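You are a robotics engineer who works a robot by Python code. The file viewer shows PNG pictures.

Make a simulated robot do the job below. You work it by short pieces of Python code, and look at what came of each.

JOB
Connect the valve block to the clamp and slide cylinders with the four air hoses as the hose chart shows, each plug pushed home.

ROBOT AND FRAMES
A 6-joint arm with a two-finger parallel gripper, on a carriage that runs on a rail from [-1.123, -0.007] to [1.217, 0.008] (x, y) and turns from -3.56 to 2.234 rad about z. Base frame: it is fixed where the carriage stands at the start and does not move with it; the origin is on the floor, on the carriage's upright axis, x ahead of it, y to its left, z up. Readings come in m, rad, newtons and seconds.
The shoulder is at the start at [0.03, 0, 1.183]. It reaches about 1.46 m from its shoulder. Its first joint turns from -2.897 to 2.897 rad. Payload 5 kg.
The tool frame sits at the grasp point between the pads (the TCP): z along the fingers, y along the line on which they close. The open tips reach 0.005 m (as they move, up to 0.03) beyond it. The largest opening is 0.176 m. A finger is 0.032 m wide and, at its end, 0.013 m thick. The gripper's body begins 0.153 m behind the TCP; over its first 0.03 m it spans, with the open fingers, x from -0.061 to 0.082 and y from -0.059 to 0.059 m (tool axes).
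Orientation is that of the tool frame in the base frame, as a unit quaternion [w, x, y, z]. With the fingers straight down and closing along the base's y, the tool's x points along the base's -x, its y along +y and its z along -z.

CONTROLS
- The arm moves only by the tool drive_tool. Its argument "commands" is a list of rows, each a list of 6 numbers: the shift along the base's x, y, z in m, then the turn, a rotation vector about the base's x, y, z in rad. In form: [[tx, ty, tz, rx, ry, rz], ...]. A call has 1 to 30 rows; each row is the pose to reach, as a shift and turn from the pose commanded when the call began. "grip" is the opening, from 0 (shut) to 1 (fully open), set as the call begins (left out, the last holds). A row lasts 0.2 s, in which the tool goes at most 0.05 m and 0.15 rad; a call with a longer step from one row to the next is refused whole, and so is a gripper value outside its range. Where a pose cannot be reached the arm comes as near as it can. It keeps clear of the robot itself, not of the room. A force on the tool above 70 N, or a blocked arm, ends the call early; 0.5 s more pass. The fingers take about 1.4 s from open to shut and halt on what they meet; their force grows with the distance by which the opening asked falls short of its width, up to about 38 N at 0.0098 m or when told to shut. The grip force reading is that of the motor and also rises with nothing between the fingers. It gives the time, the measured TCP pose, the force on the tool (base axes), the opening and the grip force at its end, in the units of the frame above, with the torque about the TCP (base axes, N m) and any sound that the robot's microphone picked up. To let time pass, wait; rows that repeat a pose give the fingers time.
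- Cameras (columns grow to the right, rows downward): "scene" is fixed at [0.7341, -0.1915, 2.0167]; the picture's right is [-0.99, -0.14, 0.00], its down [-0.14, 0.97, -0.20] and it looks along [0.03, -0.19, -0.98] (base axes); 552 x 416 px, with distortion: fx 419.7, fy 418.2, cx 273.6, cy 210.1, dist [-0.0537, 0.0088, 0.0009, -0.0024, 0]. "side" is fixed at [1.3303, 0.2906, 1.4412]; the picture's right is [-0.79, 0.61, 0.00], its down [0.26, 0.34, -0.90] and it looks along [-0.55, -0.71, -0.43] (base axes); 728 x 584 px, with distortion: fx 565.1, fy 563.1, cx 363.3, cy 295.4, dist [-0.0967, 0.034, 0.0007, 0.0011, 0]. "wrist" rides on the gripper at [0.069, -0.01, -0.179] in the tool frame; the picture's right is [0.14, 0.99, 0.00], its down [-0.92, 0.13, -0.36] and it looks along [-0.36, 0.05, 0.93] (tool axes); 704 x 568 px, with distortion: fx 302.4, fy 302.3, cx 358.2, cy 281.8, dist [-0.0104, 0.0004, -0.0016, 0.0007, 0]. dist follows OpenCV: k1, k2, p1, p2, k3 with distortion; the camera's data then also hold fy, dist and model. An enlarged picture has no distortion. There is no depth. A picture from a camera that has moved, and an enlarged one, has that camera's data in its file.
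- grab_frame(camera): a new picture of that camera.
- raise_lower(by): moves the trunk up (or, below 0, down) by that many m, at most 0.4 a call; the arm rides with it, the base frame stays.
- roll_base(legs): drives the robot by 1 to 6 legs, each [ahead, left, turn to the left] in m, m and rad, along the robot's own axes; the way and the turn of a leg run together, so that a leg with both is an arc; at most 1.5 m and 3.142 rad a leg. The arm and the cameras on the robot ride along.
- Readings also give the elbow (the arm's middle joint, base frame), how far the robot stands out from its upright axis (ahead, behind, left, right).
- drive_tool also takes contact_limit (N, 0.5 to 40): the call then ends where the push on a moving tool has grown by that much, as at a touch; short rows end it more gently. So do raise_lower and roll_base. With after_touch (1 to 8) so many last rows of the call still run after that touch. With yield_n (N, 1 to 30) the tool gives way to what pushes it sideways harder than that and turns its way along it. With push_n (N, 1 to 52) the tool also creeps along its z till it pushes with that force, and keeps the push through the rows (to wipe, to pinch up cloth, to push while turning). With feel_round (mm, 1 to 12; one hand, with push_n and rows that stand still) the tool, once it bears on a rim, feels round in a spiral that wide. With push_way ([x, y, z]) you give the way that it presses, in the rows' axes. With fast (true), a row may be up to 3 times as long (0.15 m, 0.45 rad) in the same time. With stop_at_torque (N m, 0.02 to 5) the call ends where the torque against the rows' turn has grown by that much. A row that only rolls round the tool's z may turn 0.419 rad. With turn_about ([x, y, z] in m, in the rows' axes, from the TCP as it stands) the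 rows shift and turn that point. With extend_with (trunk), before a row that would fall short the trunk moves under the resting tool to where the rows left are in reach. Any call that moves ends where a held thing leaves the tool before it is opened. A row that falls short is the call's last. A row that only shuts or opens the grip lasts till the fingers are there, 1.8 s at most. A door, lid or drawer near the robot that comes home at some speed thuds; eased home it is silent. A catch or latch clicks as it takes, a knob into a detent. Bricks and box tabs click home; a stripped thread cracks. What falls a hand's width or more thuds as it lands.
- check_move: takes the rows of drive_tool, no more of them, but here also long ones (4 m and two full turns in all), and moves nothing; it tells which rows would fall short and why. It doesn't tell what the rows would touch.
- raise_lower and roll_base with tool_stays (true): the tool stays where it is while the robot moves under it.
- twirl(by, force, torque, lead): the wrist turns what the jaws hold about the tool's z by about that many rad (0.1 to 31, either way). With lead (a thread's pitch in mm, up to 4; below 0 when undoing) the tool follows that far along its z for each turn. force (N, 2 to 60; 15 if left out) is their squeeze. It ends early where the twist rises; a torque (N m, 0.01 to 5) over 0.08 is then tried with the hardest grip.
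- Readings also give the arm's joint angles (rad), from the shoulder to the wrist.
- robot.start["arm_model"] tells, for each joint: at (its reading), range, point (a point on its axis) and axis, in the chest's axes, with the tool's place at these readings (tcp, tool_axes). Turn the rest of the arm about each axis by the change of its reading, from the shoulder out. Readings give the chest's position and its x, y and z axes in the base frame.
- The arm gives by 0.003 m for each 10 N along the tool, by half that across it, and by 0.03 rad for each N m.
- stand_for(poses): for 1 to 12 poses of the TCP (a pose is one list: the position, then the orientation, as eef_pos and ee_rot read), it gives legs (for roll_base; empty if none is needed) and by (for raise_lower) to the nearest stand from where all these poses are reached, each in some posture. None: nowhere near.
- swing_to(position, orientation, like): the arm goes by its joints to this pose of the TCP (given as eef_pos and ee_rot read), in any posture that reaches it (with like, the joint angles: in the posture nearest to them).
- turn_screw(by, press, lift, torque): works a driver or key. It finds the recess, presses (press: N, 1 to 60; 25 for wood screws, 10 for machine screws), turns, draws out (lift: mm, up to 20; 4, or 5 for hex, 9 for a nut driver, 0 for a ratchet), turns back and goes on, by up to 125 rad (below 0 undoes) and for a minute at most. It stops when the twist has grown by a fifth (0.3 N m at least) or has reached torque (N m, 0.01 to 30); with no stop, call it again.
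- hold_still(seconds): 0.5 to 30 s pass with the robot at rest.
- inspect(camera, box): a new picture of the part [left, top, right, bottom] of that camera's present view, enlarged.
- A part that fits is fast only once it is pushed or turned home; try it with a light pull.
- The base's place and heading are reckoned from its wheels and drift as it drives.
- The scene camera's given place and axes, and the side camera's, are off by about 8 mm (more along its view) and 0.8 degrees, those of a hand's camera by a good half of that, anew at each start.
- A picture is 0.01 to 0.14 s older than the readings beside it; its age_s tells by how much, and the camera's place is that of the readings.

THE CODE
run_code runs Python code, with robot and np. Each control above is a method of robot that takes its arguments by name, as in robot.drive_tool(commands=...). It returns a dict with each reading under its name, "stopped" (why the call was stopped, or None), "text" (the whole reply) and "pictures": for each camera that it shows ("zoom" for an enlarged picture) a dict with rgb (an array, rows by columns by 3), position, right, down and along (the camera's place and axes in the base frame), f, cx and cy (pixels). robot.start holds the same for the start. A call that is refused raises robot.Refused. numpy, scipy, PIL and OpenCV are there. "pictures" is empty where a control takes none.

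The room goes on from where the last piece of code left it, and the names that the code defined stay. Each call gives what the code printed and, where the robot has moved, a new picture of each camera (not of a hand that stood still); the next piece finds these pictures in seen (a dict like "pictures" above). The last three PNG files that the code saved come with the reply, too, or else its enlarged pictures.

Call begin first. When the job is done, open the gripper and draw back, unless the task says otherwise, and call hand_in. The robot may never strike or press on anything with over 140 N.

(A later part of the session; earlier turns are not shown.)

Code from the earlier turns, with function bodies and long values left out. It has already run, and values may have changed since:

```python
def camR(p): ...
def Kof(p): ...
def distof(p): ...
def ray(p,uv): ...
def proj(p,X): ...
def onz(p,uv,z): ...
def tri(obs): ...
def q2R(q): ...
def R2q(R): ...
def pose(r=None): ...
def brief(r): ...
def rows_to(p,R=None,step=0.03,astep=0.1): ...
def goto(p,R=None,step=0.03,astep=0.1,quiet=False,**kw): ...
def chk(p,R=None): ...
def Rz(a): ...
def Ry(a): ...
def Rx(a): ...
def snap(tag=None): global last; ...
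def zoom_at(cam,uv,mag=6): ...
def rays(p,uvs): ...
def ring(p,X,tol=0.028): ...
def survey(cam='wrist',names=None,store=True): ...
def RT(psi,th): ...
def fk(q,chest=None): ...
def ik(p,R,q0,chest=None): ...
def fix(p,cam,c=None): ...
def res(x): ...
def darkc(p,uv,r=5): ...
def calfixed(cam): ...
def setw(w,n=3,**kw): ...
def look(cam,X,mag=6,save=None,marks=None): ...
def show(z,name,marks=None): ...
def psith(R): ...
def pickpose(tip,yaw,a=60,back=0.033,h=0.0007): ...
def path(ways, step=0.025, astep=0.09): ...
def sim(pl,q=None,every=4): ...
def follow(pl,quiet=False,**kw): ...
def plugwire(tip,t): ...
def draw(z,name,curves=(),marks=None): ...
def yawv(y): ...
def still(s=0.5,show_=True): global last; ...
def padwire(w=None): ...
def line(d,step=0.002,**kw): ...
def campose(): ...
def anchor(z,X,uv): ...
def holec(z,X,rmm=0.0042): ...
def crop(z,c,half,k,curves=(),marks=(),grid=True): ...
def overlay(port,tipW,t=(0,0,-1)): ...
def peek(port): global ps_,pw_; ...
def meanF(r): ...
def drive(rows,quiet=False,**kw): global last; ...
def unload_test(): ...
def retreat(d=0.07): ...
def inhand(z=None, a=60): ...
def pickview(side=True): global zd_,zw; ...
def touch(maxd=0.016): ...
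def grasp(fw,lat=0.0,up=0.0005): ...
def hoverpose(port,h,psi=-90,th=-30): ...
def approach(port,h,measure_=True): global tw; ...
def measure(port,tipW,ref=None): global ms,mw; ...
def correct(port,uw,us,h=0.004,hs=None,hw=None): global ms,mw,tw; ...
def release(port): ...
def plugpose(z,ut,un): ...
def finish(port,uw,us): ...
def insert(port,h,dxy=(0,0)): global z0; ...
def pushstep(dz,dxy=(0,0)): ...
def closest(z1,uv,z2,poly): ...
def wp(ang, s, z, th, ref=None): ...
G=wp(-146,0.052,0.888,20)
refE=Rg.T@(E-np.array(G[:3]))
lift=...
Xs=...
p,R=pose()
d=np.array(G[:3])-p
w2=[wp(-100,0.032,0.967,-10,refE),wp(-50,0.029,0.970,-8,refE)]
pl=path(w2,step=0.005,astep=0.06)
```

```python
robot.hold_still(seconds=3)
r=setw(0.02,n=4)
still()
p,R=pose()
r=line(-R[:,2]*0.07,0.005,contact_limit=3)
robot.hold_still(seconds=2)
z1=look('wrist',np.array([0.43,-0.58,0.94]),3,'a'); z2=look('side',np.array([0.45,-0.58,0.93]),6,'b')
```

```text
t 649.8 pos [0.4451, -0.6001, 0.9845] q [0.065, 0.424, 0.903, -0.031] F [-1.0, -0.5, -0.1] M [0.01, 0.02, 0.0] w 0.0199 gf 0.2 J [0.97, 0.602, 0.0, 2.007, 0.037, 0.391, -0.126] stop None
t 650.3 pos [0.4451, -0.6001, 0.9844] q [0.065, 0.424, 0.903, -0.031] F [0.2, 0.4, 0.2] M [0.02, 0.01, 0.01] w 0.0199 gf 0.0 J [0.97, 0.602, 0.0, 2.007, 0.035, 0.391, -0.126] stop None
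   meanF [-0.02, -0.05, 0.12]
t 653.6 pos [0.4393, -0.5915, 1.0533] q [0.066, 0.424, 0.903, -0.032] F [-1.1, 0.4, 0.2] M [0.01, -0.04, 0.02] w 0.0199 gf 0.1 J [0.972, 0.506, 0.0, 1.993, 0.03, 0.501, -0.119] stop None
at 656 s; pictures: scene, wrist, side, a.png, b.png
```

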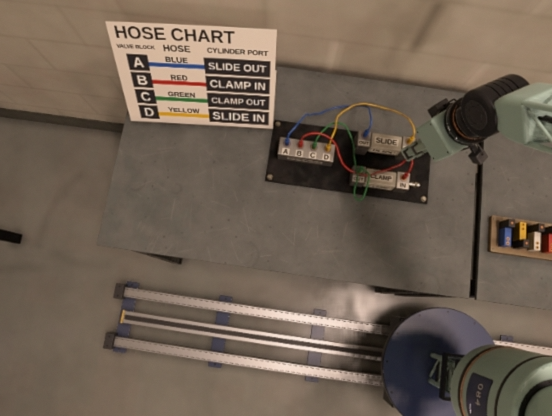

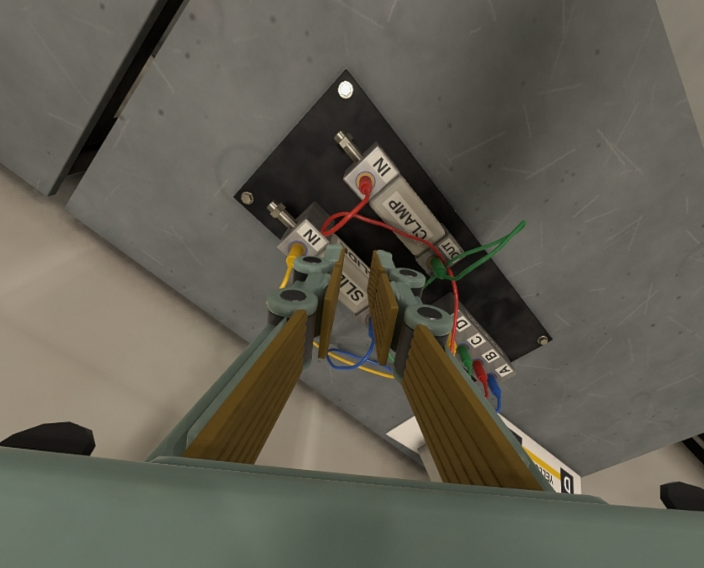

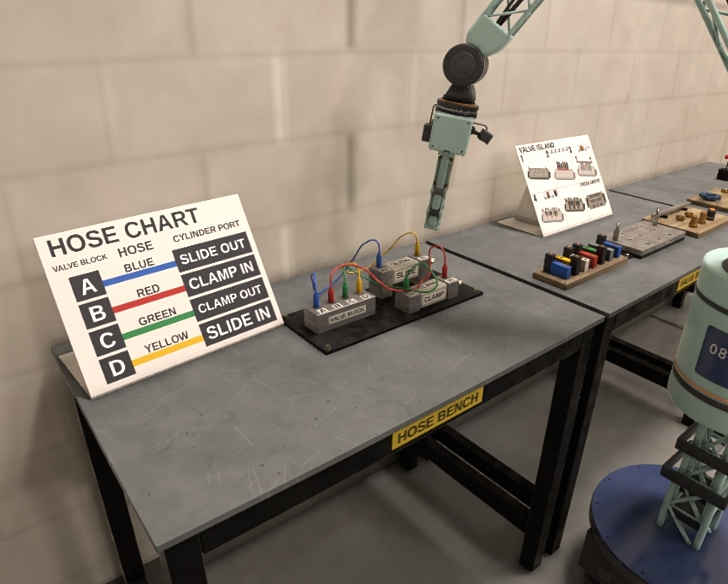

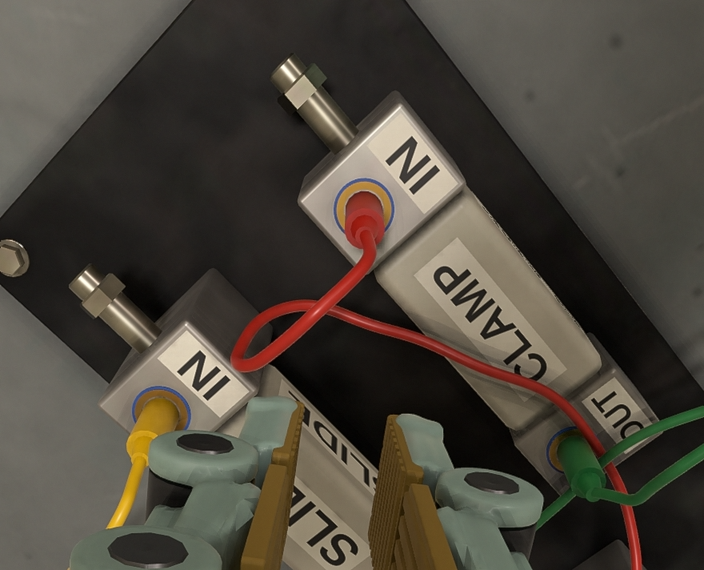

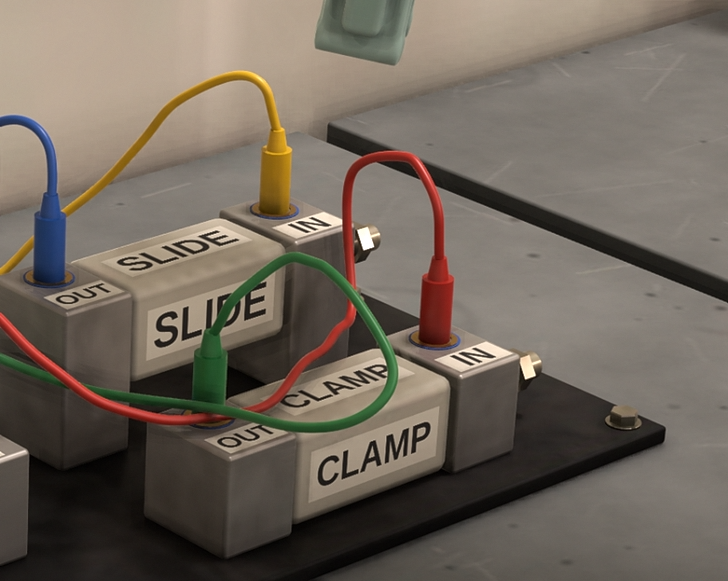

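```python
pl=path([[0.44,-0.55,1.13,-35,0],[0.75,-0.23,1.19,0,0]]); print(sim(pl)[:2])
r=follow(pl)
setw(0.176,n=6)
r=robot.hold_still(seconds=8); print(r['text'][-300:])
look('side',np.array([0.48,-0.61,0.93]),5,'a')
look('side',np.array([0.70,-0.61,0.93]),6,'b')
look('scene',np.array([0.57,-0.60,0.92]),2.8,'c')
```

```text
0 [ 0.4395 -0.5811  1.0725] [ 0.9643  0.4846  0.      1.9736  0.031   0.5748 -0.1781] 0.07 
   4 [ 0.4572 -0.5322  1.1333] [ 0.8938  0.428   0.      1.9042  0.0001  0.8094 -0.317 ] 0.04 
   8 [ 0.5261 -0.4611  1.1467] [ 0.7482  0.4091  0.      1.903   0.0001  0.8296 -0.3071] 0.04 
   12 [ 0.595 -0.39   1.16 ] [ 0.6035  0.4086  0.      1.869   0.0001  0.864  -0.2981] 0.04 
   16 [ 0.6639 -0.3189  1.1733] [ 0.4654  0.4269  0.      1.8026  0.0001  0.9121 -0.2958] 0.03 
   20 [ 0.7328 -0.2478  1.1867] [ 0.3383  0.4636  0.      1.7041  0.0001  0.9738 -0.3044] 0.03 
   21 [ 0.75 -0.23  1.19] [ 0.3085  0.4757  0.      1.6744  0.0001  0.9915 -0.3086] 0.03 
ok True max step 0.08 end [ 0.3085  0.4757  0.      1.6744  0.0001  0.9915 -0.3086]
(np.True_, np.float64(0.07908735387305488))
t 660.5 pos [0.7508, -0.2315, 1.1883] q [-0.002, 0.0, 1.0, -0.001] F [0.1, -0.3, 0.6] M [0.07, 0.03, 0.01] w 0.0199 gf 0.1 J [0.309, 0.482, 0.0, 1.667, -0.007, 0.998, -0.307] stop None
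t 663.0 pos [0.7507, -0.2318, 1.188] q [-0.001, -0.001, 1.0, 0.0] F [-0.1, 0.4, -0.4] M [-0.02, -0.03, -0.02] w 0.176 gf 0.1 J [0.312, 0.482, 0.0, 1.669, 0.0, 0.997, -0.314] stop None
, 0.0, 1.669, 0.0, 0.997, -0.314]
elbow: [0.3515, -0.1047, 1.7398]
trunk travel left (down, up): [-0.153, 0.197]
robot x, y, heading: [0.0003, 0.001, -0.004]
stands out: [1.448, 1.353, 0.346, 0.352]
chest position: [0.0, -0.0006, 1.186]
chest axes: [[1.0, 0.0, 0.0], [0.0, 1.0, 0.0], [0.0, 0.0, 1.0]]
at 671 s; pictures: scene, wrist, side, a.png, b.png, c.png
```

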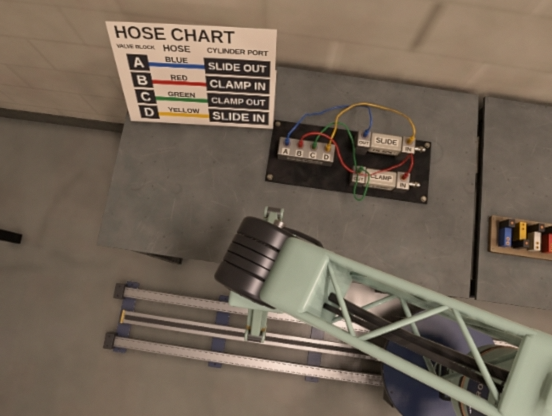

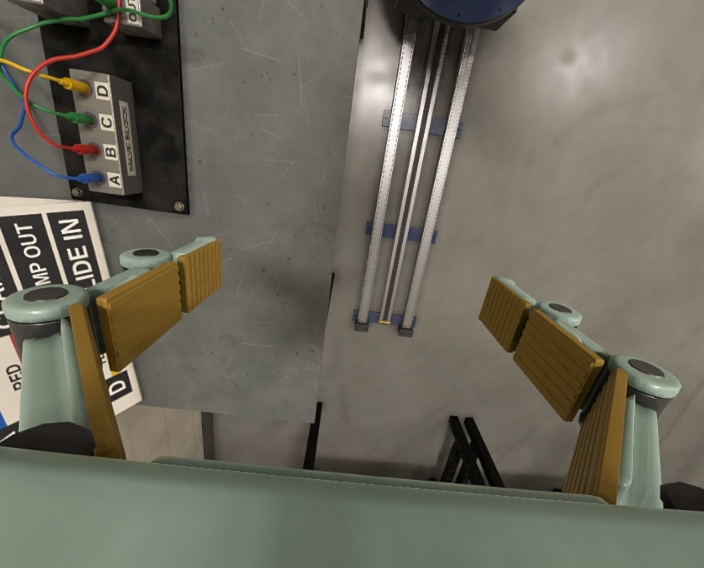

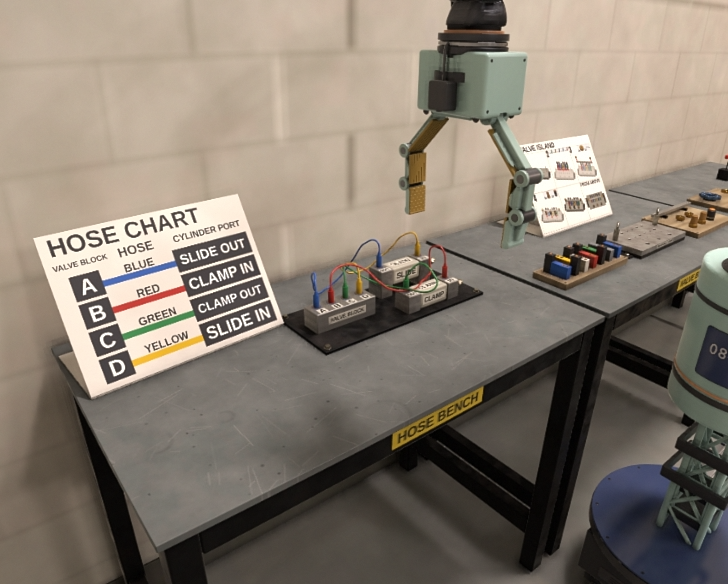

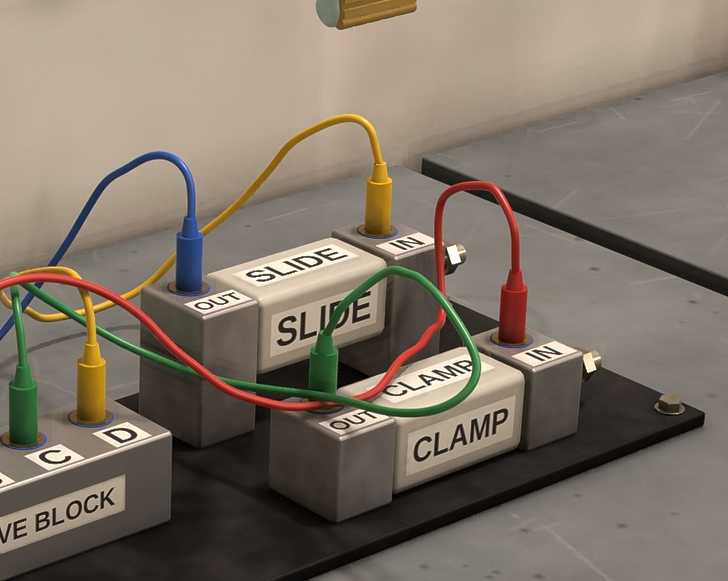

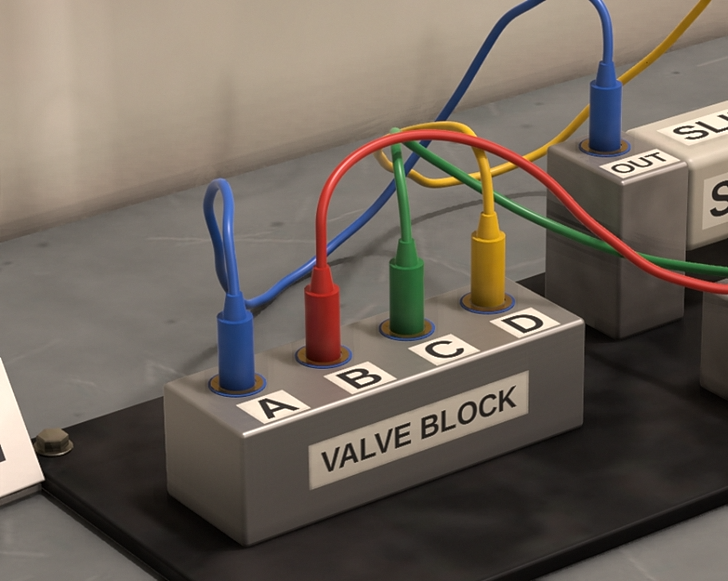

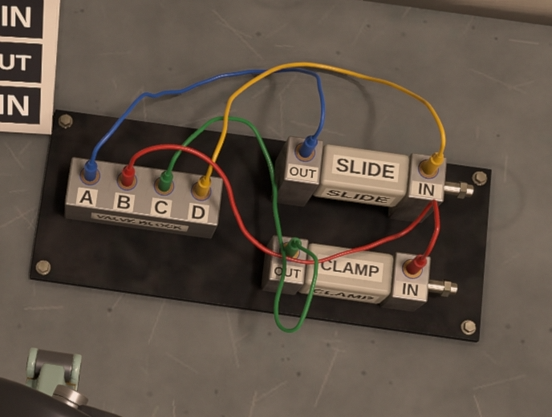

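Request:
hand_in()

```text
Handed in.
```

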